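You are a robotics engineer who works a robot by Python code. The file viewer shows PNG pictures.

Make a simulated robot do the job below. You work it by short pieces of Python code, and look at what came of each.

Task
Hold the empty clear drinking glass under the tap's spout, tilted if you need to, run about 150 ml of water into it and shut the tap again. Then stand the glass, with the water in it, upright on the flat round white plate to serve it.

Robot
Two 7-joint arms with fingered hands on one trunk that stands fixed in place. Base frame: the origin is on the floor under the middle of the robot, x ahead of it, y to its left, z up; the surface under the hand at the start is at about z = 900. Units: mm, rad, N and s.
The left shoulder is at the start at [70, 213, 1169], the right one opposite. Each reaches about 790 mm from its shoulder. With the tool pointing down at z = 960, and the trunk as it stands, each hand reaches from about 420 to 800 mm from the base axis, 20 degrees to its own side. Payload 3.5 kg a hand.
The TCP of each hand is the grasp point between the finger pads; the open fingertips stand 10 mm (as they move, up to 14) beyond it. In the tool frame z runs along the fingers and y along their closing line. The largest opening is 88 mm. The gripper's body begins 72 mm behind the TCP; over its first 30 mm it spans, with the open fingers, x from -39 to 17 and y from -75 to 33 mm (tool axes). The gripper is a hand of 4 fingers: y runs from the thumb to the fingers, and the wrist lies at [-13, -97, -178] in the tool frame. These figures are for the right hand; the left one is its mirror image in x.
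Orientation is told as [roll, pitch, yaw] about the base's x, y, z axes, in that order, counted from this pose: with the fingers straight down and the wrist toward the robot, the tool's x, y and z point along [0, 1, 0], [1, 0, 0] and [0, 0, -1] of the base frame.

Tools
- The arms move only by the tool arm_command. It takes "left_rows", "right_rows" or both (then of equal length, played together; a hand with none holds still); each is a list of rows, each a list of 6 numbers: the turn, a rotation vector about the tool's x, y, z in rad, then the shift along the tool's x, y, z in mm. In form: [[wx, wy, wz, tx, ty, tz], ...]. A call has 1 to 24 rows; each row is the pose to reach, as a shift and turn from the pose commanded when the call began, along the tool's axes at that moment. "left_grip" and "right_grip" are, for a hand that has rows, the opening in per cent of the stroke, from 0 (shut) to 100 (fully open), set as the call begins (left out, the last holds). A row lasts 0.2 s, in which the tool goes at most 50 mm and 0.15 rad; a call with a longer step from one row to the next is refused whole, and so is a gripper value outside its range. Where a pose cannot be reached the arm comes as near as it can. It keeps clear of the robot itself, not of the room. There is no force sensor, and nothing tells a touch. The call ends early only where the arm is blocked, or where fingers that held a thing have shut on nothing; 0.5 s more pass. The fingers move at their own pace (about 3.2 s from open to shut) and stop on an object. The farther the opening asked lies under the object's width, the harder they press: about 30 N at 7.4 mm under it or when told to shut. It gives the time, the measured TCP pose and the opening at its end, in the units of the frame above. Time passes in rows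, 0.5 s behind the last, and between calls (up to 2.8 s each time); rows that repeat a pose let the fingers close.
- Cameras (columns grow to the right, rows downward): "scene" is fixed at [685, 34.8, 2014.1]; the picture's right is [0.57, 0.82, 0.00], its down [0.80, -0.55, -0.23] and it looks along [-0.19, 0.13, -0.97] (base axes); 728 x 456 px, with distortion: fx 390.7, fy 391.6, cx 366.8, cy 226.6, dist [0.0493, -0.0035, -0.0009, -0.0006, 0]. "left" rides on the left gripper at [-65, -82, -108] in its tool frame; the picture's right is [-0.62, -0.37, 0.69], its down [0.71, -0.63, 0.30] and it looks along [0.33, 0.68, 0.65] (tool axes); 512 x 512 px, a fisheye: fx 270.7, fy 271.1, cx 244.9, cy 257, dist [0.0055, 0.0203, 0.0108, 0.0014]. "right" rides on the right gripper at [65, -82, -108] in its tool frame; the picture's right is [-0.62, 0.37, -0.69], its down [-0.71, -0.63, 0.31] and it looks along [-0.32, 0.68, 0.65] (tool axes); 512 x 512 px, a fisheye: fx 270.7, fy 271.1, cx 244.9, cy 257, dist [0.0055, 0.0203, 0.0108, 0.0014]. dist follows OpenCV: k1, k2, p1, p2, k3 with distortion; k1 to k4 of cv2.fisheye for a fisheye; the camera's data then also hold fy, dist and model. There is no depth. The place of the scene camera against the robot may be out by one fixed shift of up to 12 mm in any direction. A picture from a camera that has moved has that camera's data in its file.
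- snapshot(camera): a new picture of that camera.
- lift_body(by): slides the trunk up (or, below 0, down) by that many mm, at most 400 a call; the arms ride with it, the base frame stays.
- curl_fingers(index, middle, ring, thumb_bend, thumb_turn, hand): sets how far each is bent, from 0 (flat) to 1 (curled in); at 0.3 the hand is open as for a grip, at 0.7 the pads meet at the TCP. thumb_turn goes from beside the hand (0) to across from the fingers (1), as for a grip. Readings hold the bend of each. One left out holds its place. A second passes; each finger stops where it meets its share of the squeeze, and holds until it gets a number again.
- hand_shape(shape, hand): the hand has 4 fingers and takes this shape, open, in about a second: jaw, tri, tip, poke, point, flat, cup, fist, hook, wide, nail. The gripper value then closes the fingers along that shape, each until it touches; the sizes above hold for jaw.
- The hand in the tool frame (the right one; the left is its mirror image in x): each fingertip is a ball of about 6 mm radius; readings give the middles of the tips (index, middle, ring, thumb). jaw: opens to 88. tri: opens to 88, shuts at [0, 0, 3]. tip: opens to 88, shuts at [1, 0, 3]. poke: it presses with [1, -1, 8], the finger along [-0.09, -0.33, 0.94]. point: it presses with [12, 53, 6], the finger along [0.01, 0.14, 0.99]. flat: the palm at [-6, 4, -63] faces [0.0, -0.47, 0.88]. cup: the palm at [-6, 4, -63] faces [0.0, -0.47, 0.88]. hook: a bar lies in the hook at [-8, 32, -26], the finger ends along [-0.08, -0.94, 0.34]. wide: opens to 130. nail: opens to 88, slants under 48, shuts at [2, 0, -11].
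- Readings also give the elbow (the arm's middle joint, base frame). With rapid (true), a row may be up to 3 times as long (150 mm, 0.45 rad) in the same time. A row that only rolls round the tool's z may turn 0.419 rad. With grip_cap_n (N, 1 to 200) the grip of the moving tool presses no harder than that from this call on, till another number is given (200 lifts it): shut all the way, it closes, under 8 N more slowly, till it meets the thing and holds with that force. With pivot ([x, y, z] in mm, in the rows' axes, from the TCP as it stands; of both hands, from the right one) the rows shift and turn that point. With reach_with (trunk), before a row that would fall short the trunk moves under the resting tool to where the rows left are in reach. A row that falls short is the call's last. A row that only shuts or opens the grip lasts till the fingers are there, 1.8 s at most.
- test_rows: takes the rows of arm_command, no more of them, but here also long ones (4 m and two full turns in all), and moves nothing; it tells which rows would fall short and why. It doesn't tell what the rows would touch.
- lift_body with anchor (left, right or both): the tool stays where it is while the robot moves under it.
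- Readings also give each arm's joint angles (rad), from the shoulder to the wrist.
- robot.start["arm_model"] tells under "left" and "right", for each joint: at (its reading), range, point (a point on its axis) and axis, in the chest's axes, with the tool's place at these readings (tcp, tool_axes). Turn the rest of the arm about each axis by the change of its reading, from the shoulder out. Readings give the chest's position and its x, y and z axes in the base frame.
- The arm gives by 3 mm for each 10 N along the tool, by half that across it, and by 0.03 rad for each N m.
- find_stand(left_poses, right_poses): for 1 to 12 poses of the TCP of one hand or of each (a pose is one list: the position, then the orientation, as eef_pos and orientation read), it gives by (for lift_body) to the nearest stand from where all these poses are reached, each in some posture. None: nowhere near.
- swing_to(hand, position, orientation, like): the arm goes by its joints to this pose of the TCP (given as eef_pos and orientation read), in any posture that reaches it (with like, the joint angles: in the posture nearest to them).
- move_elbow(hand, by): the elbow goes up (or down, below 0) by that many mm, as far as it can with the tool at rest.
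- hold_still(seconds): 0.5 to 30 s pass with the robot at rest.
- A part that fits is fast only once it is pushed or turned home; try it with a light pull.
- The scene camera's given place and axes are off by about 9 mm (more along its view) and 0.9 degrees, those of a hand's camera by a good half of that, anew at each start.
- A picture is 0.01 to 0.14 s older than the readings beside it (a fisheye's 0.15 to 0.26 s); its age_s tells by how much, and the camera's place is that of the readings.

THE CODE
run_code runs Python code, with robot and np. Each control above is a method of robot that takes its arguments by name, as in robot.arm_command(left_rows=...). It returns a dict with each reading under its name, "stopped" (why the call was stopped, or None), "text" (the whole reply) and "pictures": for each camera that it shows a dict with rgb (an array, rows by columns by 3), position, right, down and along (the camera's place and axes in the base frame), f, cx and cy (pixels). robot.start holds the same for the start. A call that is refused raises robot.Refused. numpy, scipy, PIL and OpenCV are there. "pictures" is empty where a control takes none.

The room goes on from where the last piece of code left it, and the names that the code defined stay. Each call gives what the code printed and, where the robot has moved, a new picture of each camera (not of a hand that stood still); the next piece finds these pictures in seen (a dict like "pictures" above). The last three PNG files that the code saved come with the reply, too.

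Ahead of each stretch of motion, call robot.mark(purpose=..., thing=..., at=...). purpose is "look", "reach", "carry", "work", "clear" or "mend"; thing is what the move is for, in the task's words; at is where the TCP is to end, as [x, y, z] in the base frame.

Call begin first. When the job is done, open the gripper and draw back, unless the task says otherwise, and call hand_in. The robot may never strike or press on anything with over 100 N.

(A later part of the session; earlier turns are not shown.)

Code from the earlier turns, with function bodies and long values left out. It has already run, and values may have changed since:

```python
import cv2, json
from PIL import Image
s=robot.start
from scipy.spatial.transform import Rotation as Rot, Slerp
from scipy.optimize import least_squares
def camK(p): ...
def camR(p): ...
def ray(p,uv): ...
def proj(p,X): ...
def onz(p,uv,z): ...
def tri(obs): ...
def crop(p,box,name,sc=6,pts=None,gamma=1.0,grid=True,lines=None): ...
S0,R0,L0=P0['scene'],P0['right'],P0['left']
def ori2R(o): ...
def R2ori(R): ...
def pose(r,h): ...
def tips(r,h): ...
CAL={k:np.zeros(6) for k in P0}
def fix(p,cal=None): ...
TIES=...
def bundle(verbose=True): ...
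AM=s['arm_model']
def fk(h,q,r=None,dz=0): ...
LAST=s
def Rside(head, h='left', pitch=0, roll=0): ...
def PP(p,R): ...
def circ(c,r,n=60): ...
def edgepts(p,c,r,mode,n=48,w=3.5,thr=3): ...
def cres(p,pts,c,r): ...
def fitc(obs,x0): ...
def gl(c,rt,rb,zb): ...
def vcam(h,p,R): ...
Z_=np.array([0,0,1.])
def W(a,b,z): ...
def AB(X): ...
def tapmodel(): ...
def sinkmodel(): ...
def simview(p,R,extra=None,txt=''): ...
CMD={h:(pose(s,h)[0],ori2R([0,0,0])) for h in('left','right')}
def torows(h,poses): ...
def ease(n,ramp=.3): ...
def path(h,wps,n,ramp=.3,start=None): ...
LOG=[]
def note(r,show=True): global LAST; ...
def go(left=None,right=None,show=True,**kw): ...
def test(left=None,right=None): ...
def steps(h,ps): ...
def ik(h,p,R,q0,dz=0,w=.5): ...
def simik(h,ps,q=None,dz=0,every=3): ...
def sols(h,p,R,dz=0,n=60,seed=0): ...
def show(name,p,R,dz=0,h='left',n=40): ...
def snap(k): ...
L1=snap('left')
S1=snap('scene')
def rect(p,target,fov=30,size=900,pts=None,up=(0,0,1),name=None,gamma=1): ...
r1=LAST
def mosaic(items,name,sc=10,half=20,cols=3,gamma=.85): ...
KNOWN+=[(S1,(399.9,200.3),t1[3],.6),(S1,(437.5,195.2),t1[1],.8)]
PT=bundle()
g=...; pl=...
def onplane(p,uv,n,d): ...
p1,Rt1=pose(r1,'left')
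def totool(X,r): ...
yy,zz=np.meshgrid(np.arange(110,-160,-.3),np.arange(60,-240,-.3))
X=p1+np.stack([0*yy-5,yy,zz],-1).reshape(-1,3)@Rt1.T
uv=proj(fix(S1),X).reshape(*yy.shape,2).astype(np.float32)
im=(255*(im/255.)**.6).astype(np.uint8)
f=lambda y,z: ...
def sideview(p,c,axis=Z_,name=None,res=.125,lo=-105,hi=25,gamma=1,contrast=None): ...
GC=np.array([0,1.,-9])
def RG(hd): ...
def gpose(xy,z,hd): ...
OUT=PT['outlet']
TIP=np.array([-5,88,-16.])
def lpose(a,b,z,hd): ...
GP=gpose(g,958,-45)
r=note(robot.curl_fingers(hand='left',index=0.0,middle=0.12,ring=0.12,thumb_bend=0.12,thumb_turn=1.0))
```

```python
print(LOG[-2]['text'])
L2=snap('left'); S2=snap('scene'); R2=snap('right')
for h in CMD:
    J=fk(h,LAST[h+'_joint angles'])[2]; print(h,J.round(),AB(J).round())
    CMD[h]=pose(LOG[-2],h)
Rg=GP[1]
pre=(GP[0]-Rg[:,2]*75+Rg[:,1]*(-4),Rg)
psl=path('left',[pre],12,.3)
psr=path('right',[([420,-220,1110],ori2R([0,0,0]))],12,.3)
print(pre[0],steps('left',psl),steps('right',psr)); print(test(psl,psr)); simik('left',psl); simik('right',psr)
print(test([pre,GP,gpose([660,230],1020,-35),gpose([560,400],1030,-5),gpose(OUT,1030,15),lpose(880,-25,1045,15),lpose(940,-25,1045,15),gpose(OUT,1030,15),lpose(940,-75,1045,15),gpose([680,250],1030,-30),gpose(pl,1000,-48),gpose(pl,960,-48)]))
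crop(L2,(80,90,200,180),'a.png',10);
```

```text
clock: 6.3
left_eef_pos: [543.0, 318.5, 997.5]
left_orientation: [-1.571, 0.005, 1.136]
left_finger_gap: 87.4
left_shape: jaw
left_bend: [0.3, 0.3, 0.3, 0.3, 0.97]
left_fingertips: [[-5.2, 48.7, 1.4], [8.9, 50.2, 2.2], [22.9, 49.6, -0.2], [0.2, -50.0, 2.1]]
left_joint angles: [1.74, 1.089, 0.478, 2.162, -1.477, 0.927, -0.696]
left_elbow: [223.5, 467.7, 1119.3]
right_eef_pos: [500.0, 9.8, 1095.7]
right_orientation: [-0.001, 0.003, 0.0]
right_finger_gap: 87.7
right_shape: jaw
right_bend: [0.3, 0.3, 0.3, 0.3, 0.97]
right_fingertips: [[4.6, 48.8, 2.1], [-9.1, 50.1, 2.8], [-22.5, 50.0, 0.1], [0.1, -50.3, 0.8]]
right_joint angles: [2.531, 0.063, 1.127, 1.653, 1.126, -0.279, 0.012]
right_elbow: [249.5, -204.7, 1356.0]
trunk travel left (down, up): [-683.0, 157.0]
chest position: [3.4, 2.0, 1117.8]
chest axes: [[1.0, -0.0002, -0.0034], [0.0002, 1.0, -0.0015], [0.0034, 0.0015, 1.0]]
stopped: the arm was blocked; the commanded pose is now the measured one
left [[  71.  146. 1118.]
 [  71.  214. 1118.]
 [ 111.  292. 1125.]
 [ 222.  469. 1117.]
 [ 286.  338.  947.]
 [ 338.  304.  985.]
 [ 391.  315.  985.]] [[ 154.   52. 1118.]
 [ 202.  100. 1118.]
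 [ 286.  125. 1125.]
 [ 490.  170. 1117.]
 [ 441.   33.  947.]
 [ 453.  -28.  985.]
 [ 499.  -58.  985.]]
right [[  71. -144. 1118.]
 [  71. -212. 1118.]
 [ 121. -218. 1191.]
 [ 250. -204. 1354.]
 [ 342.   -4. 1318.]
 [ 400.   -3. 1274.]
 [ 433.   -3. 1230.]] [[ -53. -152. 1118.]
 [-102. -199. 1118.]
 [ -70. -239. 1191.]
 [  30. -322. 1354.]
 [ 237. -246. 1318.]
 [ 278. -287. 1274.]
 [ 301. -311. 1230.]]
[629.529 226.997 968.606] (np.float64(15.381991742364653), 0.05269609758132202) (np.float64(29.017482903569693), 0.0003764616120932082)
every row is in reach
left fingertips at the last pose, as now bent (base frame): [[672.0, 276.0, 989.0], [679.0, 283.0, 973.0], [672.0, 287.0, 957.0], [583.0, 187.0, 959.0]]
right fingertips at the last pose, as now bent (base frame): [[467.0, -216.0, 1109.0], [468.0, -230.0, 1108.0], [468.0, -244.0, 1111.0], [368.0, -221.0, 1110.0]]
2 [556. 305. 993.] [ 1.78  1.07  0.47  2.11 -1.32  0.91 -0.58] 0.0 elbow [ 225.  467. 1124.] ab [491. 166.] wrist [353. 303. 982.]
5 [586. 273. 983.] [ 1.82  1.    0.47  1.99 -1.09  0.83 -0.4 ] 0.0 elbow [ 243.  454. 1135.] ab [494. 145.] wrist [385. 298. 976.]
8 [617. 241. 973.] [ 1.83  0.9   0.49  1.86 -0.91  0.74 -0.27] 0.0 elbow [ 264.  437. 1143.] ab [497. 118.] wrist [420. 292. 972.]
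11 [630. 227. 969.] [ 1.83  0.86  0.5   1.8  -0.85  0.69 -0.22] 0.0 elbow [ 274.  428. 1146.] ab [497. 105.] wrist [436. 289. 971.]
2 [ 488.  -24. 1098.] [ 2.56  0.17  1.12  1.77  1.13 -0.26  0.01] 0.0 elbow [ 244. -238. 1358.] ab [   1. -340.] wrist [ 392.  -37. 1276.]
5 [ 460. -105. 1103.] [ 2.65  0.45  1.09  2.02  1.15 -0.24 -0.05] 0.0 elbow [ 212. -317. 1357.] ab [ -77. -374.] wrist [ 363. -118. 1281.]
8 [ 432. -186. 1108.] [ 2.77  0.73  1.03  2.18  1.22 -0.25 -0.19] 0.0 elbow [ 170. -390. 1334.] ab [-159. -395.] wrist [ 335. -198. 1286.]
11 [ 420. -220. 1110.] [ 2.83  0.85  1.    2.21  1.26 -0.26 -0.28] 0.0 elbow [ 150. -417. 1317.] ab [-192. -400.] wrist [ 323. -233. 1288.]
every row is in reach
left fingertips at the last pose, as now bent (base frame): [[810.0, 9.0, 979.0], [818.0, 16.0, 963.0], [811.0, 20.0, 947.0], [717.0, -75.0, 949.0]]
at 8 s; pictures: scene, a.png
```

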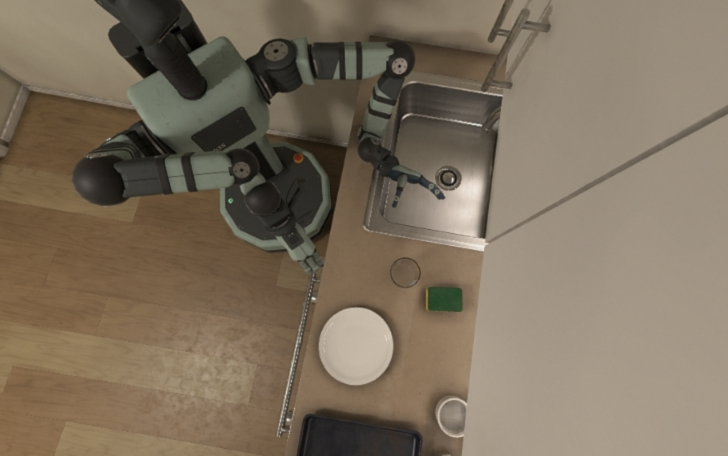

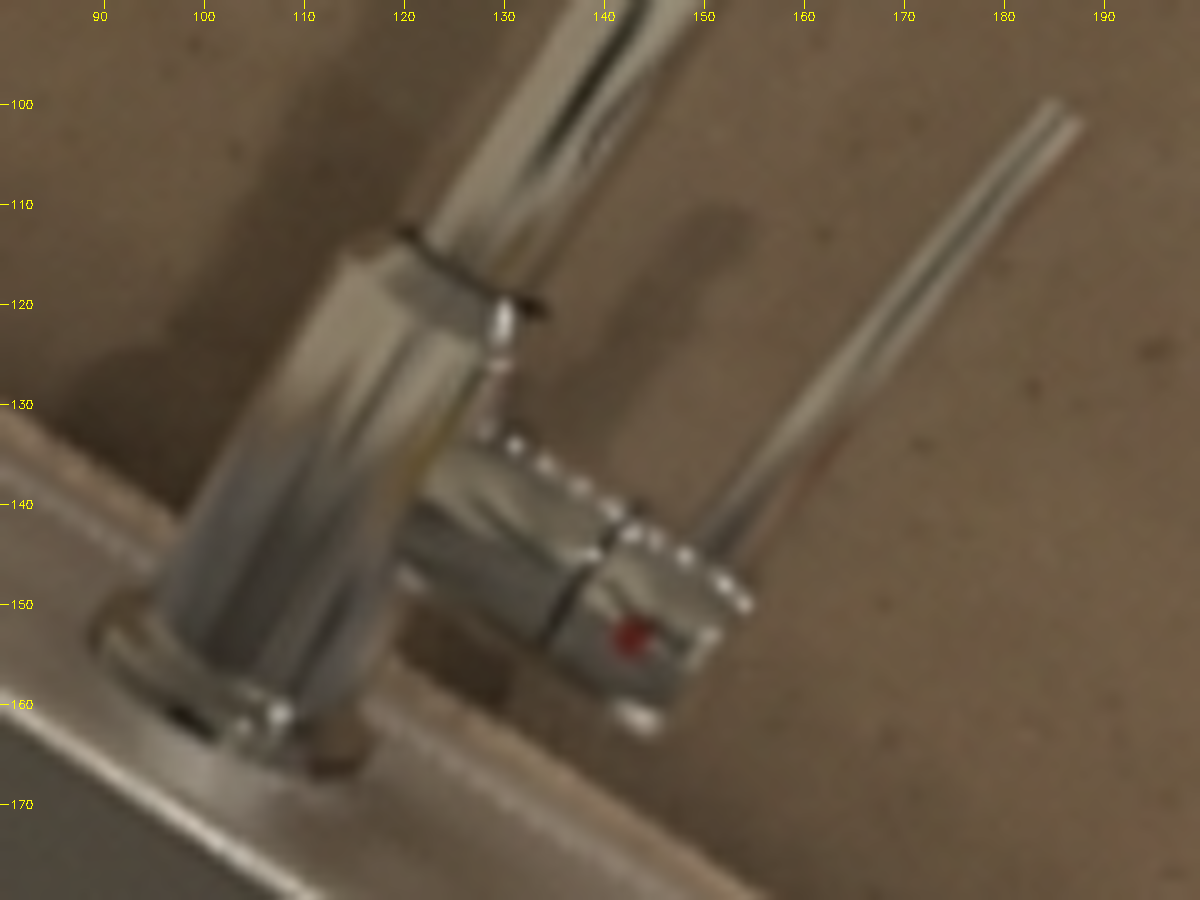

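```python
def simik(h,ps,q=None,dz=0,every=3):
    q=np.array(LAST[h+'_joint angles']) if q is None else q
    for i,(p,R) in enumerate(ps):
        q,e=ik(h,p,R,q,dz)
        if i%every==every-1 or i==len(ps)-1:
            J=fk(h,q,dz=dz)[2]; print(i,p.round(),q.round(2),round(e,1),'elbow',AB(J[3]).round(),'j5',AB(J[4]).round(),'j6',AB(J[5]).round())
    return q
q=simik('left',psl,every=1); q=simik('left',path('left',[GP],4,start=pre),q,every=1)
def family(p,R,q,dz=0,rng=np.arange(-1.2,1.3,.3)):
    rg=np.array(AM['left']['range'])
    for j7 in rng:
        def f(q_):
            a,Ra,_=fk('left',q_,dz=dz); return np.r_[a-p,300*Rot.from_matrix(Ra@R.T).as_rotvec(),30*(q_[6]-j7)]
        o=least_squares(f,np.clip(q,rg[:,0]+.01,rg[:,1]-.01),bounds=(rg[:,0],rg[:,1]),max_nfev=80); J=fk('left',o.x,dz=dz)[2]
        print('   ',o.x.round(2),round(np.linalg.norm(o.fun[:6]),1),'elbow',AB(J[3]).round(),'j5',AB(J[4]).round(),'j6',AB(J[5]).round())
print('grasp'); family(*GP,q)
print('plate'); family(*gpose(pl,962,-48),np.array([1.5,0.09,1.08,0.91,-0.22,0.62,0.08]))
a=crop(S0,(190,120,310,240),None,6,gamma=.6,pts=proj(fix(S0),fk('right',s['right_joint angles'],s)[2]))
b=crop(S2,(330,80,450,200),None,6,gamma=.6,pts=proj(fix(S2),fk('left',LAST['left_joint angles'])[2]))
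Image.fromarray(np.hstack([a,b])).save('a.png')
```

```text
0 [544. 317. 997.] [ 1.75  1.09  0.48  2.15 -1.42  0.93 -0.65] 0.0 elbow [ 489.  173. 1119.] j5 [447.  32. 950.] j6 [458. -30. 985.]
1 [549. 312. 996.] [ 1.76  1.09  0.48  2.13 -1.38  0.92 -0.62] 0.0 elbow [ 490.  170. 1121.] j5 [451.  30. 951.] j6 [460. -34. 984.]
2 [556. 305. 993.] [ 1.78  1.07  0.47  2.11 -1.32  0.91 -0.58] 0.0 elbow [ 491.  166. 1124.] j5 [457.  26. 953.] j6 [464. -39. 982.]
3 [566. 295. 990.] [ 1.79  1.05  0.47  2.07 -1.24  0.89 -0.52] 0.0 elbow [ 492.  160. 1127.] j5 [466.  20. 955.] j6 [470. -48. 980.]
4 [576. 284. 986.] [ 1.81  1.02  0.47  2.03 -1.16  0.86 -0.46] 0.0 elbow [ 493.  153. 1131.] j5 [474.  13. 958.] j6 [476. -57. 978.]
5 [586. 273. 983.] [ 1.82  1.    0.47  1.99 -1.09  0.83 -0.4 ] 0.0 elbow [ 494.  145. 1135.] j5 [483.   5. 961.] j6 [482. -66. 976.]
6 [597. 262. 980.] [ 1.83  0.97  0.47  1.95 -1.02  0.8  -0.35] 0.0 elbow [ 496.  137. 1138.] j5 [491.  -4. 964.] j6 [489. -75. 974.]
7 [607. 251. 976.] [ 1.83  0.93  0.48  1.9  -0.96  0.77 -0.31] 0.0 elbow [ 496.  127. 1141.] j5 [499. -13. 967.] j6 [496. -85. 973.]
8 [617. 241. 973.] [ 1.83  0.9   0.49  1.86 -0.91  0.74 -0.27] 0.0 elbow [ 497.  118. 1143.] j5 [507. -23. 970.] j6 [503. -95. 972.]
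9 [624. 233. 971.] [ 1.83  0.88  0.49  1.82 -0.87  0.71 -0.24] 0.0 elbow [ 497.  111. 1145.] j5 [512. -31. 972.] j6 [ 508. -103.  971.]
10 [628. 229. 969.] [ 1.83  0.86  0.49  1.8  -0.85  0.7  -0.23] 0.0 elbow [ 497.  106. 1146.] j5 [515. -35. 973.] j6 [ 511. -107.  971.]
11 [630. 227. 969.] [ 1.83  0.86  0.5   1.8  -0.85  0.69 -0.22] 0.0 elbow [ 497.  105. 1146.] j5 [516. -37. 974.] j6 [ 512. -109.  971.]
0 [638. 220. 967.] [ 1.81  0.82  0.52  1.76 -0.83  0.7  -0.19] 0.0 elbow [ 497.   94. 1144.] j5 [518. -48. 973.] j6 [ 512. -120.  969.]
1 [657. 202. 962.] [ 1.78  0.75  0.56  1.68 -0.77  0.73 -0.13] 0.0 elbow [ 496.   71. 1140.] j5 [520. -74. 972.] j6 [ 513. -146.  965.]
2 [676. 185. 958.] [ 1.74  0.68  0.61  1.6  -0.71  0.74 -0.07] 0.0 elbow [ 494.   49. 1134.] j5 [ 522. -101.  971.] j6 [ 514. -172.  960.]
3 [685. 177. 956.] [ 1.72  0.65  0.63  1.56 -0.68  0.74 -0.04] 0.0 elbow [ 492.   40. 1131.] j5 [ 523. -112.  970.] j6 [ 515. -183.  958.]
grasp
    [ 0.55  0.57  2.57  1.6  -0.11  0.42 -1.12] 0.5 elbow [414.  90. 911.] j5 [ 491. -118.  938.] j6 [ 515. -183.  958.]
    [ 0.72  0.72  2.23  1.6  -0.25  0.45 -0.9 ] 0.0 elbow [447. 103. 952.] j5 [ 497. -115.  941.] j6 [ 515. -183.  958.]
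    [ 1.08  0.83  1.65  1.59 -0.44  0.52 -0.6 ] 0.0 elbow [ 481.   99. 1017.] j5 [ 505. -112.  948.] j6 [ 515. -183.  958.]
    [ 1.48  0.79  1.05  1.57 -0.59  0.63 -0.3 ] 0.0 elbow [ 495.   74. 1082.] j5 [ 515. -110.  958.] j6 [ 515. -183.  958.]
    [ 1.75  0.63  0.58  1.56 -0.69  0.76 -0.  ] 0.0 elbow [ 491.   35. 1137.] j5 [ 523. -112.  972.] j6 [ 515. -183.  958.]
    [ 1.89  0.43  0.25  1.55 -0.72  0.88  0.3 ] 0.0 elbow [ 472.  -10. 1176.] j5 [ 527. -118.  989.] j6 [ 515. -183.  958.]
    [ 1.95  0.23  0.02  1.56 -0.69  1.    0.6 ] 0.0 elbow [ 444.  -51. 1198.] j5 [ 525. -129. 1005.] j6 [ 515. -183.  958.]
    [ 1.98  0.06 -0.15  1.57 -0.59  1.08  0.9 ] 0.0 elbow [ 415.  -86. 1208.] j5 [ 518. -142. 1018.] j6 [ 515. -183.  958.]
    [ 1.98 -0.09 -0.27  1.59 -0.44  1.14  1.2 ] 0.0 elbow [ 386. -115. 1209.] j5 [ 505. -155. 1025.] j6 [ 515. -183.  958.]
plate
    [ 0.96 -0.04  2.26  0.85 -0.32  0.31 -1.2 ] 0.0 elbow [ 354. -103.  964.] j5 [ 401. -321.  946.] j6 [ 428. -386.  962.]
    [ 1.06  0.04  1.97  0.84 -0.36  0.4  -0.9 ] 0.0 elbow [ 376. -100.  983.] j5 [ 410. -317.  948.] j6 [ 428. -386.  962.]
    [ 1.18  0.08  1.67  0.84 -0.36  0.48 -0.6 ] 0.0 elbow [ 392. -100. 1008.] j5 [ 419. -315.  953.] j6 [ 428. -386.  962.]
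    [ 1.31  0.09  1.39  0.85 -0.33  0.57 -0.3 ] 0.0 elbow [ 401. -104. 1035.] j5 [ 427. -314.  962.] j6 [ 428. -386.  962.]
    [ 1.43  0.07  1.13  0.86 -0.27  0.64 -0.  ] 0.0 elbow [ 403. -111. 1063.] j5 [ 431. -315.  975.] j6 [ 428. -386.  962.]
    [ 1.53  0.02  0.89  0.87 -0.18  0.69  0.3 ] 0.0 elbow [ 397. -122. 1089.] j5 [ 431. -318.  988.] j6 [ 428. -386.  962.]
    [ 1.62 -0.06  0.67  0.88 -0.08  0.72  0.6 ] 0.0 elbow [ 384. -134. 1110.] j5 [ 425. -324. 1000.] j6 [ 428. -386.  962.]
    [ 1.69 -0.15  0.46  0.88  0.03  0.72  0.9 ] 0.0 elbow [ 365. -148. 1126.] j5 [ 416. -331. 1008.] j6 [ 428. -386.  962.]
    [ 1.72 -0.26  0.26  0.88  0.13  0.71  1.2 ] 0.0 elbow [ 342. -162. 1133.] j5 [ 404. -338. 1011.] j6 [ 428. -386.  962.]
at 8 s; pictures: a.png
```

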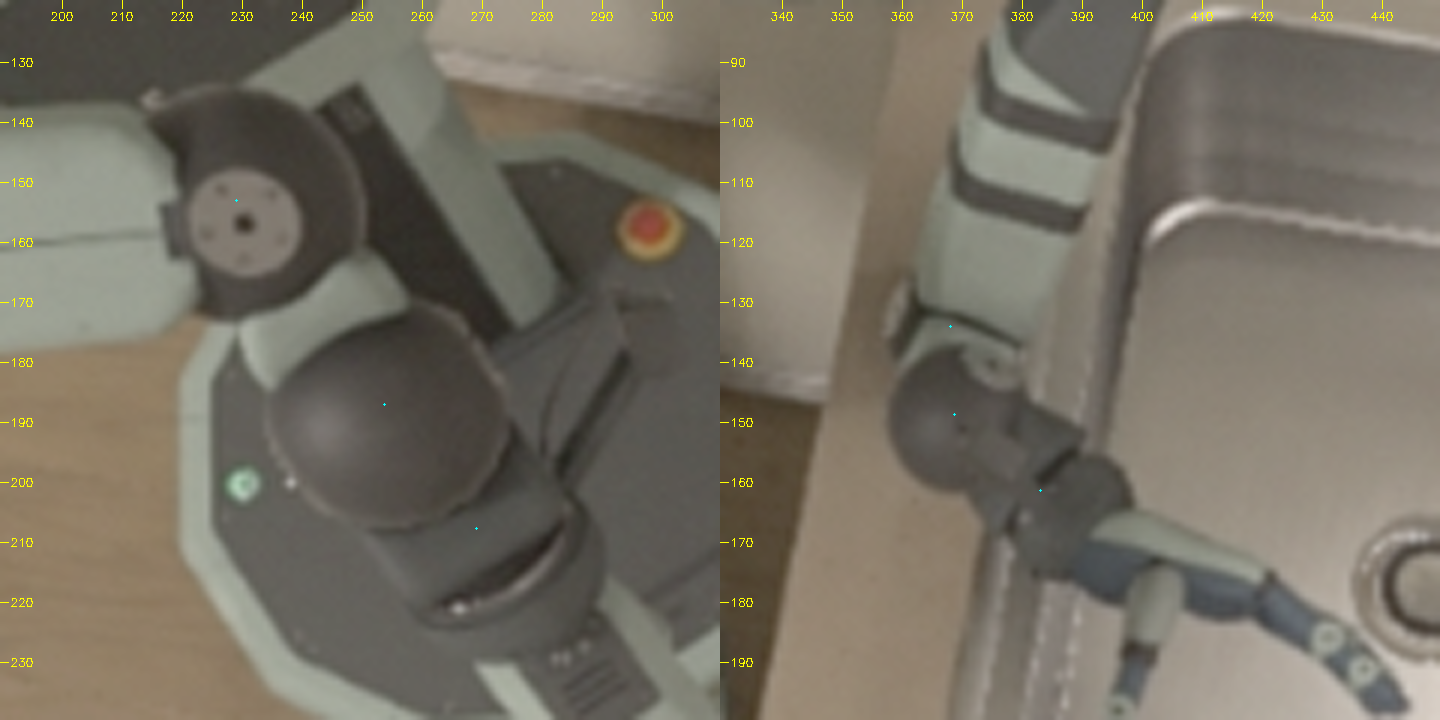

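```python
mid=(np.array([585,274,995.]),Rside(-35,pitch=7,roll=5))
psl=path('left',[mid,pre],12,.3)
psr=path('right',[([430,-210,1110],ori2R([0,0,0]))],12,.3)
r=go(psl,psr); r3=r
print(AB(fk('left',r['left_joint angles'])[2]).round(), r['left_fingertips'])
```

```text
t 11.2 stopped None chest [3.3, 0.1, 1118.4]
left [627.6 227.2 969. ] err [-1.929  0.203  0.394] [ 0.023 -0.384  0.255] gap 130.0 [0.0, 0.12, 0.12, 0.15, 0.96] q [1.799, 0.885, 0.541, 1.81, -0.852, 0.684, -0.269] elbow [265.9, 429.6, 1141.8]
right [ 427.6 -211.7 1111.2] err [-2.4 -1.7  1.2] [-0.057  0.057  0.   ] gap 87.7 [0.3, 0.3, 0.3, 0.3, 0.97] q [2.826, 0.806, 0.988, 2.19, 1.236, -0.264, -0.265] elbow [156.2, -407.3, 1326.2]
[[ 152.   51. 1119.]
 [ 200.   98. 1119.]
 [ 288.  107. 1131.]
 [ 496.  110. 1139.]
 [ 511.  -35.  970.]
 [ 507. -108.  970.]
 [ 540. -152.  968.]] [[-9.9, 82.1, -21.0], [8.8, 74.5, -5.6], [26.2, 69.5, -9.3], [-1.0, -61.5, -4.6]]
at 11 s; pictures: scene, right, left
```

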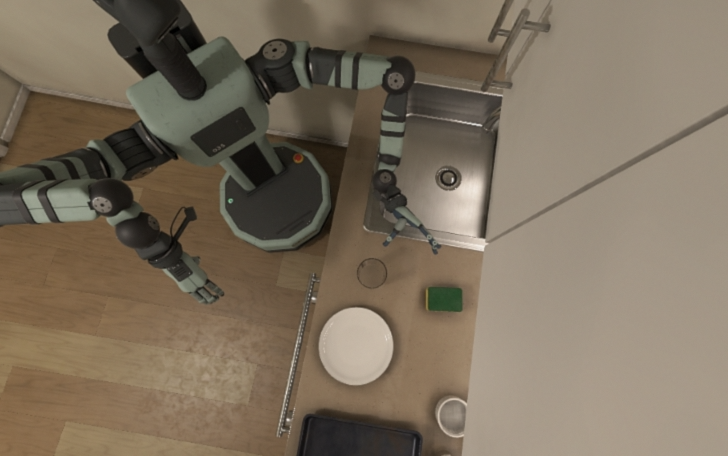

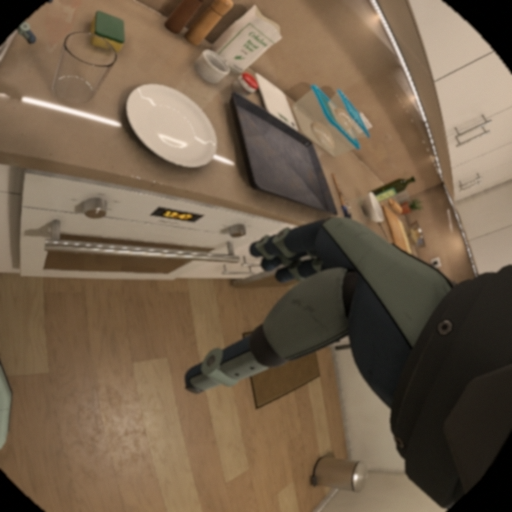

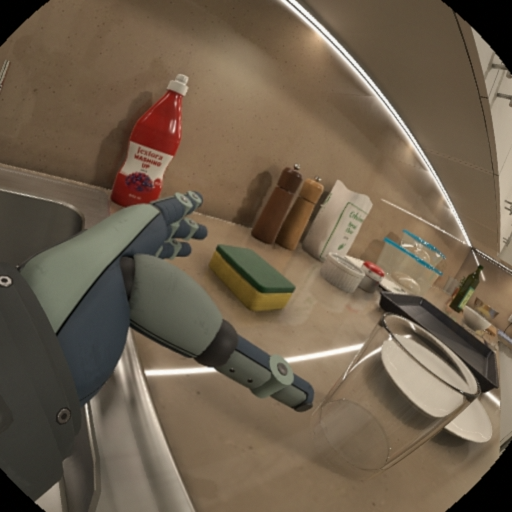

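```python
L3=snap('left'); S3=snap('scene'); R3=snap('right')
g0=g.copy()
g=np.r_[onz(fix(S3),(371.8,273),989.8),38.6]; print(g)
for it in range(3):
    GO=[(p,edgepts(p,g[:3],g[3],'dark',thr=5,n=72)) for p in (S3,R3,L3)]; g,e=fitc(GO,g); print(g,e)
for p,e in GO:
    o=least_squares(lambda x:cres(fix(p),e,[x[0],x[1],989.8],38.6),g[:2],loss='soft_l1',f_scale=.4); print(p['name'],o.x,len(e))
M=np.r_[circ(g[:3],g[3]),circ(g[:3]-[0,0,80],32.7)]
crop(L3,(290,290,500,490),'a.png',5,pts=proj(fix(L3),M))
d=np.abs(S3['rgb'].astype(int)-S2['rgb']).max(2); Image.fromarray(np.clip(d*5,0,255).astype(np.uint8)).resize((1456,912)).save('b.png')
print('glass in tool',totool(np.r_[g[:2],958],r3))
```

```text
[629.889 110.06  989.8    38.6  ]
[629.269 110.288 990.638  38.34 ] 0.35923924410479224
[629.352 110.32  990.886  38.384] 0.44692603199236536
[629.314 110.305 990.973  38.424] 0.4246709292281441
scene [628.978 110.054] 71
right [629.366 110.586] 59
left [632.593 107.61 ] 42
glass in tool [-17.857 -79.987  84.093]
at 11 s; pictures: a.png, b.png
```

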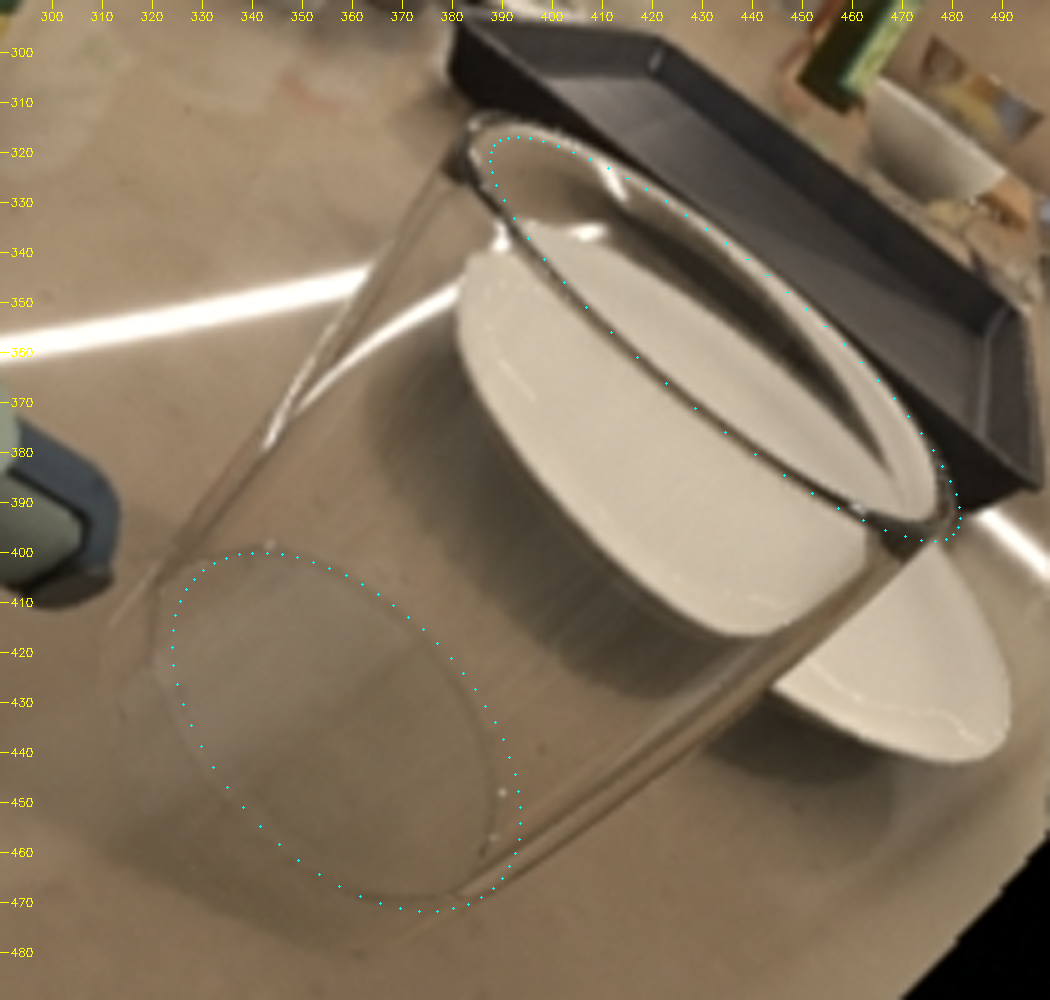

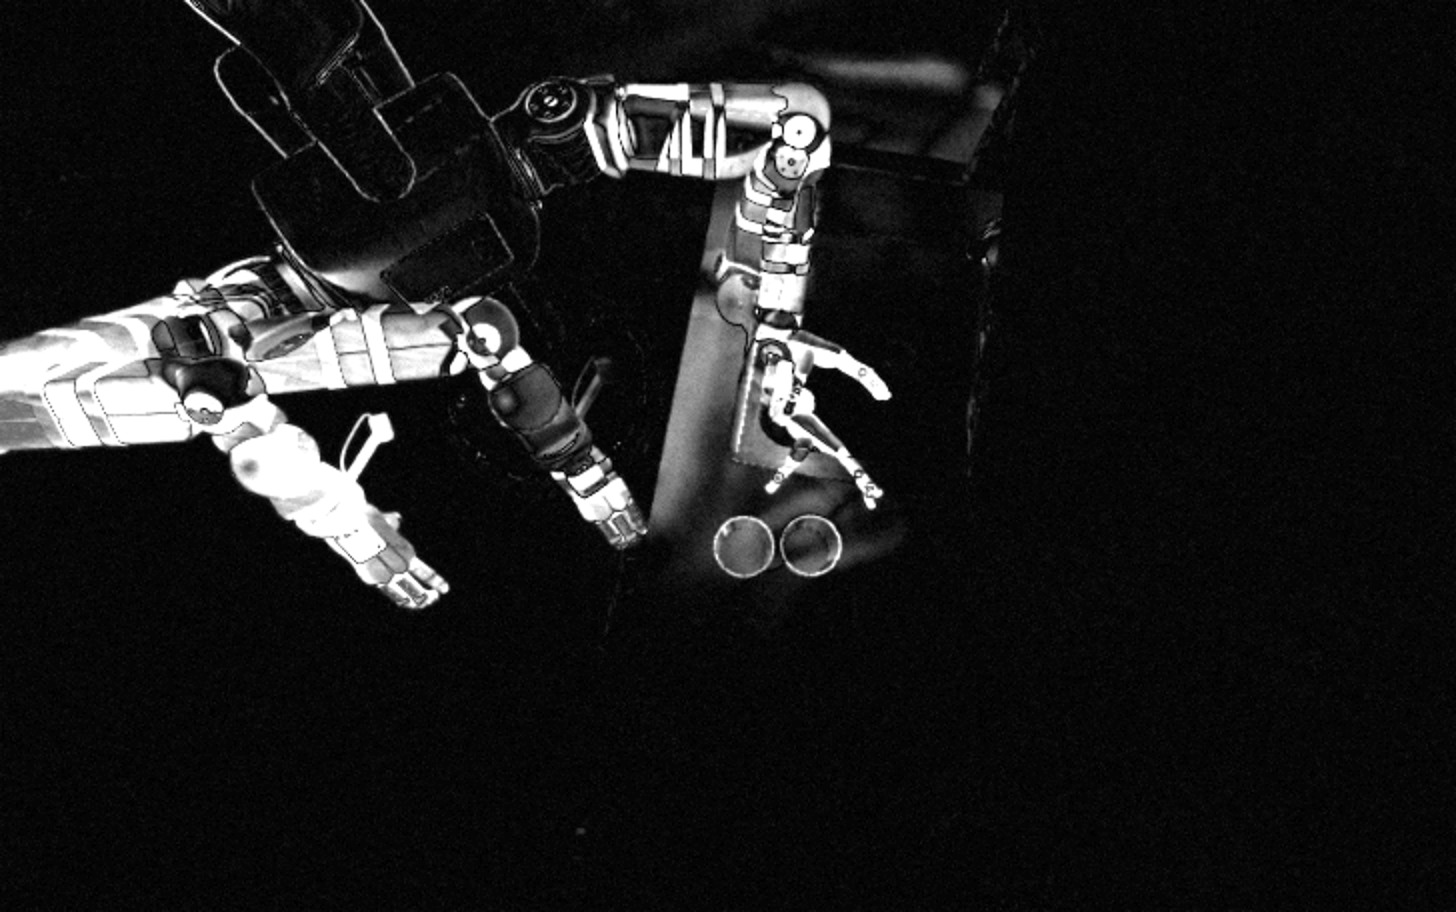

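```python
mosaic([(L3,proj(fix(L3),PT[k]),proj(fix(L3),PT[k])) for k in('cap','mill1','mill2')]+[(L2,proj(fix(L2),PT[k]),proj(fix(L2),PT[k])) for k in('cap','mill1','knob','reddot','outlet')]+[(L3,(8,65),proj(fix(L3),W(930,-44.5,1056.3)))],'a.png')
print([ (k,proj(fix(L3),PT[k])) for k in('cap','mill1','mill2')])
```

```text
[('cap', array([183.576,  75.619])), ('mill1', array([297.642, 167.66 ])), ('mill2', array([318.167, 179.381]))]
at 11 s; pictures: a.png
```

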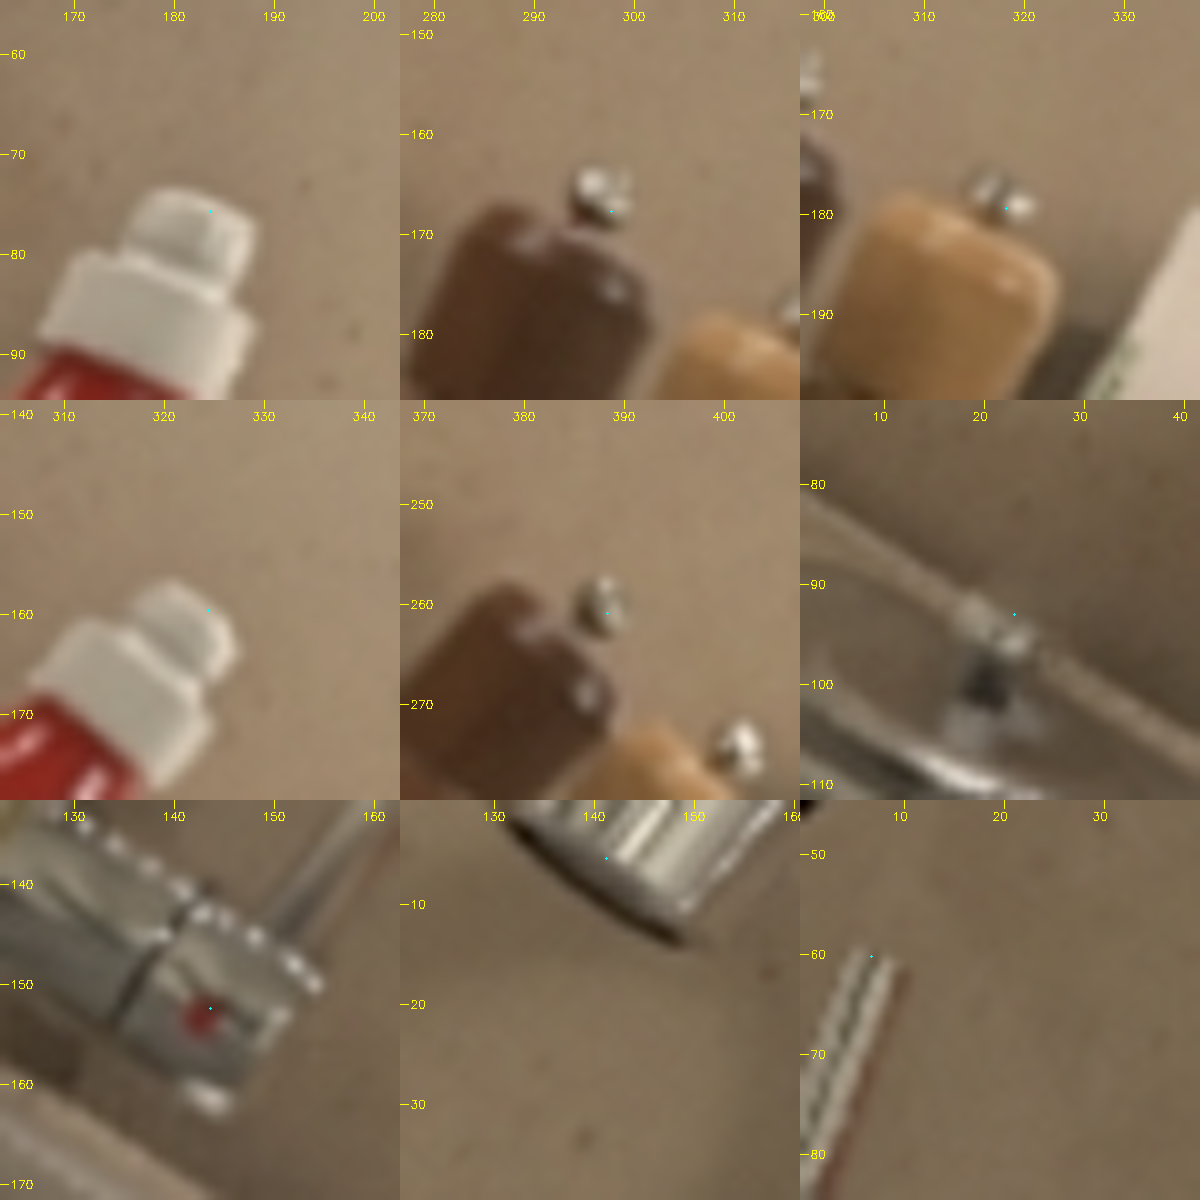

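```python
TIES['cap']+=[(L3,(183.2,74.8)),(L2,(323.7,160))]
TIES['mill1']+=[(L3,(296.6,166.3)),(L2,(387.5,260.2))]
TIES['mill2']+=[(L3,(317.6,178.2)),(L2,(401.3,274.5))]
TIES['knob']+=[(L2,(20.6,94))]; TIES['reddot']+=[(L2,(142.7,153.3))]; TIES['outlet']+=[(L2,(140.8,7.3))]
TIES['levtip']=[(L1,(166,129)),(L2,(186.3,100.6)),(L3,(7.8,60.6))]
TIES.pop('rim')
def edgefit(p,c,r,its=4,w=5,**k):
    c=np.array(c,float)
    for i in range(its):
        e=edgepts(p,c,r,'dark',n=72,thr=8,w=w if i<2 else 2.5)
        o=least_squares(lambda x:cres(fix(p),e,x,r),c,loss='cauchy',f_scale=.6); c=o.x
    return e[np.abs(o.fun)<1],c
CIRC=[[ (p,edgefit(p,g0[:3],38.6,w=3)[0]) for p in (S0,R0,L0,L1,L2,R2)],[(p,edgefit(p,g[:3],38.6,w=6 if p is L3 else 3)[0]) for p in (S3,R3,L3)]]
print([[len(e) for p,e in C] for C in CIRC])
def fix(p,cal=None,own=None):
    c=(cal or CAL)[p['name']]+(p.get('own',0) if own is None else own)
    R=camR(p); q=dict(p)
    q['position']=p['position']+c[3:]@R
    q['right'],q['down'],q['along']=Rot.from_rotvec(c[:3]).as_matrix()@R
    return q
GX=np.r_[g0[:2],g[:2],990,38.6]
def bundle(verbose=True):
    global GX
    names=list(TIES); X0=np.array([tri([(fix(p),uv) for p,uv in TIES[n]])[0] for n in names]); ks=['scene','left','right']
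    pics={id(p):p for n in names for p,uv in TIES[n] if p['name']!='scene'}; pics.update({id(p):p for C in CIRC for p,e in C if p['name']!='scene'}); ids=list(pics); n0=24+6*len(ids)
    def res(x):
        cal={k:x[6*i:6*i+6] for i,k in enumerate(ks)}; G=x[18:24]; own=dict(zip(ids,x[24:n0].reshape(-1,6))); X=x[n0:].reshape(-1,3); r=[]; cache={}
        def F(p):
            if id(p) not in cache: cache[id(p)]=fix(p,cal,own.get(id(p),0))
            return cache[id(p)]
        for k in ks:
            f=1 if k=='scene' else .55
            r+=list(cal[k][:3]/(.013*f))+list(cal[k][3:]/((9 if k=='scene' else 6)*f))
        for v in own.values(): r+=list(v[:3]/.0015)+list(v[3:]/.5)
        for p,uv,Xk,sg in KNOWN: r+=list((proj(fix(p,cal,0),Xk)-uv)/sg)
        for n,Xn in zip(names,X):
            for p,uv in TIES[n]: r+=list((proj(F(p),Xn)-uv)/.6)
        for i,C in enumerate(CIRC):
            for p,e in C: r+=list(cres(F(p),e[::3],[G[2*i],G[2*i+1],G[4]],G[5])/.7)
        return np.array(r)
    x0=np.r_[np.concatenate([CAL[k] for k in ks]),GX,np.zeros(6*len(ids)),X0.ravel()]
    o=least_squares(res,x0,x_scale=np.r_[np.tile([.01]*3+[5]*3,3),np.ones(6)*3,np.tile([.01]*3+[5]*3,len(ids)),np.ones(X0.size)*5],loss='soft_l1',f_scale=2,max_nfev=12)
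    for i,k in enumerate(ks): CAL[k]=o.x[6*i:6*i+6]
    for i,v in zip(ids,o.x[24:n0].reshape(-1,6)): pics[i]['own']=v
    GX=o.x[18:24]; out=dict(zip(names,o.x[n0:].reshape(-1,3)))
    print(CAL,o.cost,GX)
    for n in names: print(n,out[n].round(1),AB(out[n]).round(1),[round(float(np.linalg.norm(proj(fix(p),out[n])-uv)),1) for p,uv in TIES[n]])
    return out
PT=bundle(); g=np.r_[GX[2:]]
M=np.r_[circ(g[:3],g[3]),circ(g[:3]-[0,0,80],32.7)]
crop(L3,(290,290,500,490),'a.png',5,pts=proj(fix(L3),M));
sideview(L3,g[:3],name='b.png',lo=-120,contrast=2);
```

```text
[[71, 42, 67, 41, 26, 34], [63, 51, 36]]
{'scene': array([ 0.016, -0.007,  0.001, 11.046,  6.457, -6.555]), 'right': array([ -0.003,   0.006,  -0.005,   1.707,  -0.37 , -10.153]), 'left': array([ 0.005, -0.   , -0.009,  1.597,  4.087, -1.204])} 91.8931185885188 [677.154 185.123 628.406 112.872 990.032  38.686]
corner [505.6 174.4 892.5] [ 478.8 -238.3  892.5] [0.2, 0.6, 0.8]
s1 [798.2 292.1 930.4] [ 767.9 -364.4  930.4] [0.3, 0.5, 0.5, 0.3]
s2 [845.5 258.1 930.1] [ 776.8 -422.   930.1] [0.2, 0.2, 0.5, 0.2]
s3 [793.9 187.1 928.5] [ 690.1 -435.   928.5] [0.1, 0.2, 0.2]
s4 [745.5 221.8 927.2] [ 680.9 -376.1  927.2] [0.5, 0.8, 0.5, 0.7]
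drain [494.4 534.9 730.6] [728.1  22.5 730.6] [0.3, 0.2]
bar [498.1 -31.2 706.6] [ 327.  -377.   706.6] [0.9, 0.6, 0.1]
mill1 [1072.7  265.1 1071.8] [ 941.1 -579.1 1071.8] [0.1, 0.7, 0.1, 0.2, 0.3]
red [1111.6   -5.6  956. ] [ 775.4 -796.6  956. ] [0.2, 0.2]
reddot [667.1 625.3 954. ] [913.5 -37.3 954. ] [0.6, 0.3, 0.2]
knob [499.6 807.  927.4] [925.7 209.5 927.4] [0.4, 0.7, 1.2]
cap [ 863.5  467.6 1123.2] [ 938.8 -287.9 1123.2] [0.1, 0.1, 0.4, 0.3]
mill2 [1117.3  213.9 1072. ] [ 935.8 -646.8 1072. ] [0.3, 0.0, 0.3, 0.2, 0.2]
outlet [ 505.6  544.  1106.7] [ 742.4   20.8 1106.7] [0.7, 0.4, 0.7]
levtip [ 687.4  635.  1057.2] [ 934.8  -45.  1057.2] [0.5, 0.2, 0.2]
at 11 s; pictures: a.png, b.png
```

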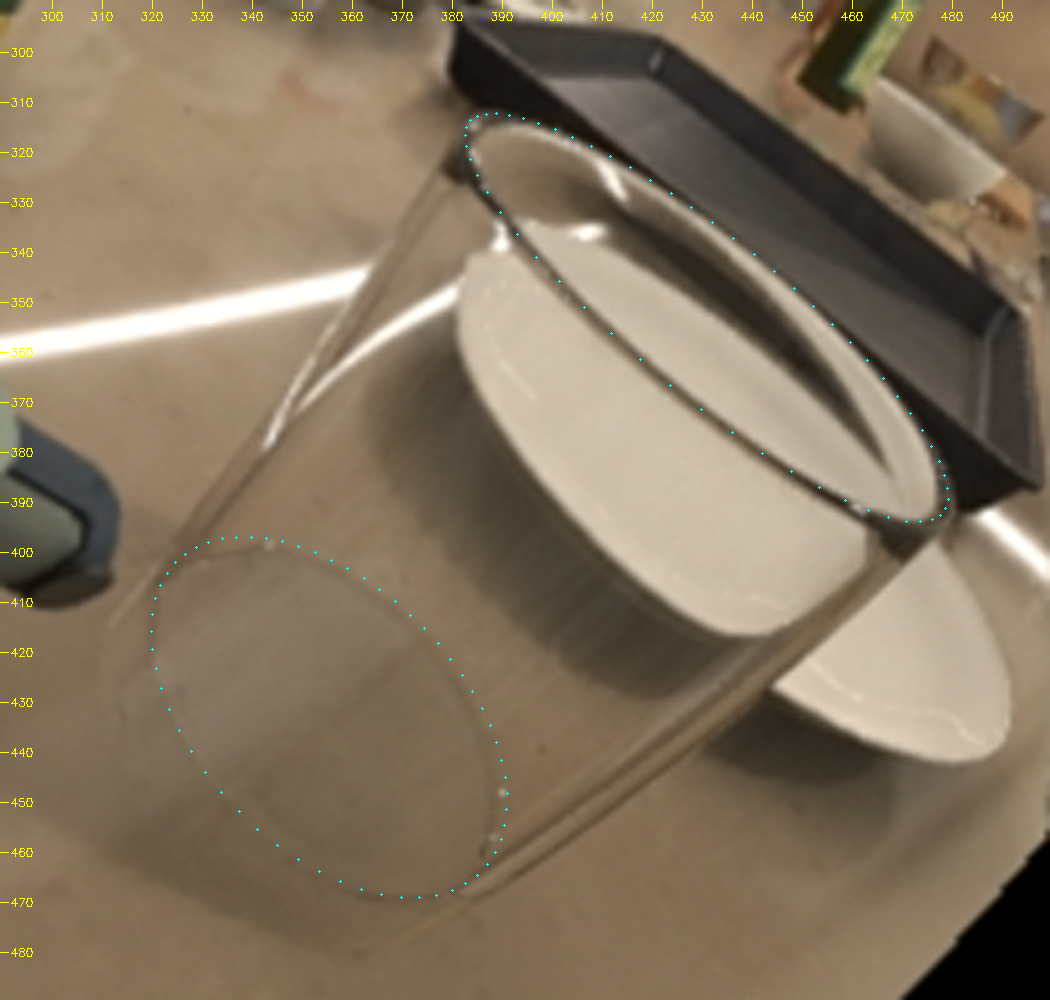

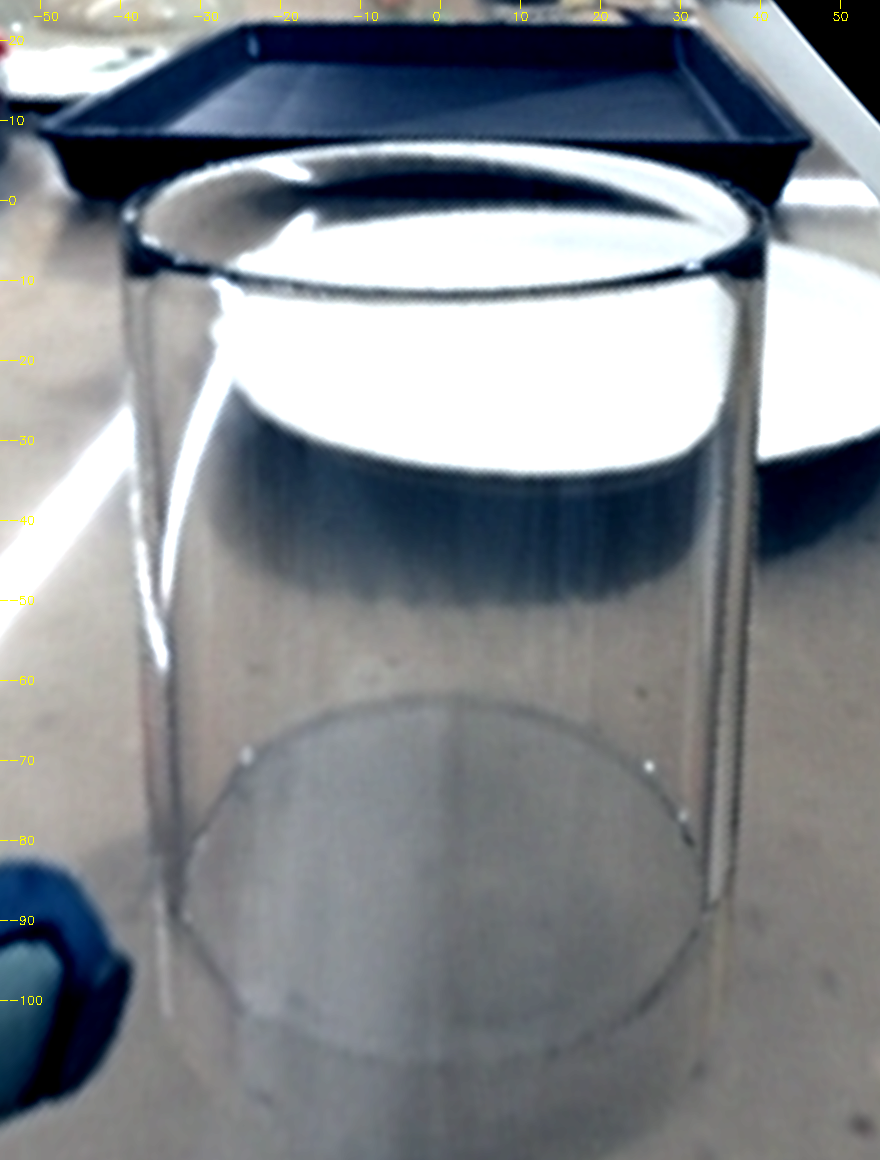

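```python
def RG(hd): return Rside(hd,pitch=12,roll=10)
for h in CMD: CMD[h]=pose(LAST,h)
GP=gpose(g,958,-55); Rg=GP[1]
fw=np.array([np.cos(np.radians(-55)),np.sin(np.radians(-55)),0]); lf=np.cross(Z_,fw)
psl=path('left',[(GP[0]-fw*72+lf*9+Z_*6,RG(-53)),(GP[0]-fw*30-lf*2+Z_*2,Rg),GP],12,.3)
def seg(a,b,r,n=8): return np.c_[np.linspace(a,b,n),np.full(n,r)]
thumb=np.r_[seg([-1,-61.5,-4.6],[-.5,-50.5,-20],6.5),seg([-.5,-50.5,-20],[0,-38,-44],7.5),seg([0,-33,-52],[0,-24,-75],12)]
palm=np.r_[seg([5,5,-62],[20,5,-62],10),seg([9,74,-6],[9,24,-58],7.5)]
for p,R in psl:
    o=[]
    for m in(thumb,palm):
        X=p+m[:,:3]@R.T; o.append((np.linalg.norm(X[:,:2]-g[:2],axis=1)-m[:,3]-(40-(990-X[:,2])*.053)).min())
    print(p.round(),np.round(o,1))
print(test(psl)); simik('left',psl);
```

```text
[626. 225. 969.] [ 44.6 116.6]
[620. 220. 968.] [ 44.9 113.4]
[612. 211. 967.] [ 45.3 107.3]
[604. 197. 965.] [45.3 92.4]
[600. 183. 963.] [43.9 76.4]
[599. 168. 962.] [41.  60.7]
[602. 152. 960.] [35.  45.1]
[610. 136. 959.] [26.6 30.2]
[618. 122. 957.] [17.8 18.3]
[626. 112. 957.] [11.1 10.7]
[631. 107. 956.] [6.5 6.4]
[633. 105. 956.] [4.3 4.3]
every row is in reach
left fingertips at the last pose, as now bent (base frame): [[689.0, 162.0, 983.0], [693.0, 151.0, 960.0], [686.0, 157.0, 944.0], [580.0, 74.0, 946.0]]
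2 [612. 211. 967.] [ 1.81  0.89  0.52  1.86 -0.86  0.65 -0.31] 0.0 elbow [ 496.  113. 1142.] j5 [502. -31. 971.] j6 [ 497. -103.  971.]
5 [599. 168. 962.] [ 1.8   0.84  0.53  1.9  -0.87  0.64 -0.34] 0.0 elbow [ 496.   97. 1142.] j5 [486. -46. 971.] j6 [ 474. -117.  970.]
8 [618. 122. 957.] [ 1.75  0.7   0.6   1.81 -0.81  0.7  -0.27] 0.0 elbow [ 493.   54. 1138.] j5 [479. -91. 969.] j6 [ 461. -162.  966.]
11 [633. 105. 956.] [ 1.73  0.64  0.64  1.75 -0.76  0.72 -0.21] 0.0 elbow [ 490.   36. 1135.] j5 [ 479. -114.  970.] j6 [ 460. -184.  964.]
at 11 s; pictures: scene
```

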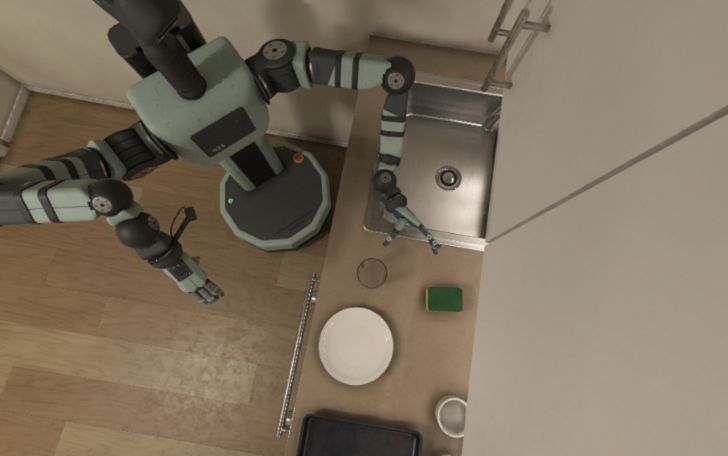

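```python
robot.mark(purpose='reach',thing='the empty clear drinking glass',at=[float(v) for v in GP[0].round()])
r=go(psl); r4=r
print(AB(fk('left',r['left_joint angles'])[2]).round())
L4=snap('left'); S4=snap('scene'); R4=snap('right')
a=crop(L4,(170,210,370,440),None,4,pts=proj(fix(L4),M)); b=crop(S4,(330,215,422,330),None,8,pts=proj(fix(S4),M[:60]),gamma=.7)
Image.fromarray(np.hstack([a,b])).save('a.png')
```

```text
t 13.9 stopped None chest [3.7, -0.4, 1118.4]
left [632.3 105.  955.4] err [-0.328 -0.126 -0.559] [ 0.024  0.403 -0.03 ] gap 130.1 [0.0, 0.12, 0.12, 0.15, 0.96] q [1.742, 0.637, 0.628, 1.759, -0.763, 0.726, -0.208] elbow [319.4, 376.2, 1139.4]
right [ 427.7 -212.1 1111.3] err [ 0.1 -0.4  0.1] [0. 0. 0.] gap 87.7 [0.3, 0.3, 0.3, 0.3, 0.97] q [2.827, 0.806, 0.988, 2.19, 1.237, -0.264, -0.265] elbow [156.2, -407.3, 1326.2]
[[ 152.   50. 1119.]
 [ 200.   98. 1119.]
 [ 287.   85. 1131.]
 [ 489.   35. 1138.]
 [ 477. -114.  971.]
 [ 457. -183.  965.]
 [ 481. -233.  961.]]
at 14 s; pictures: scene, left, a.png
```

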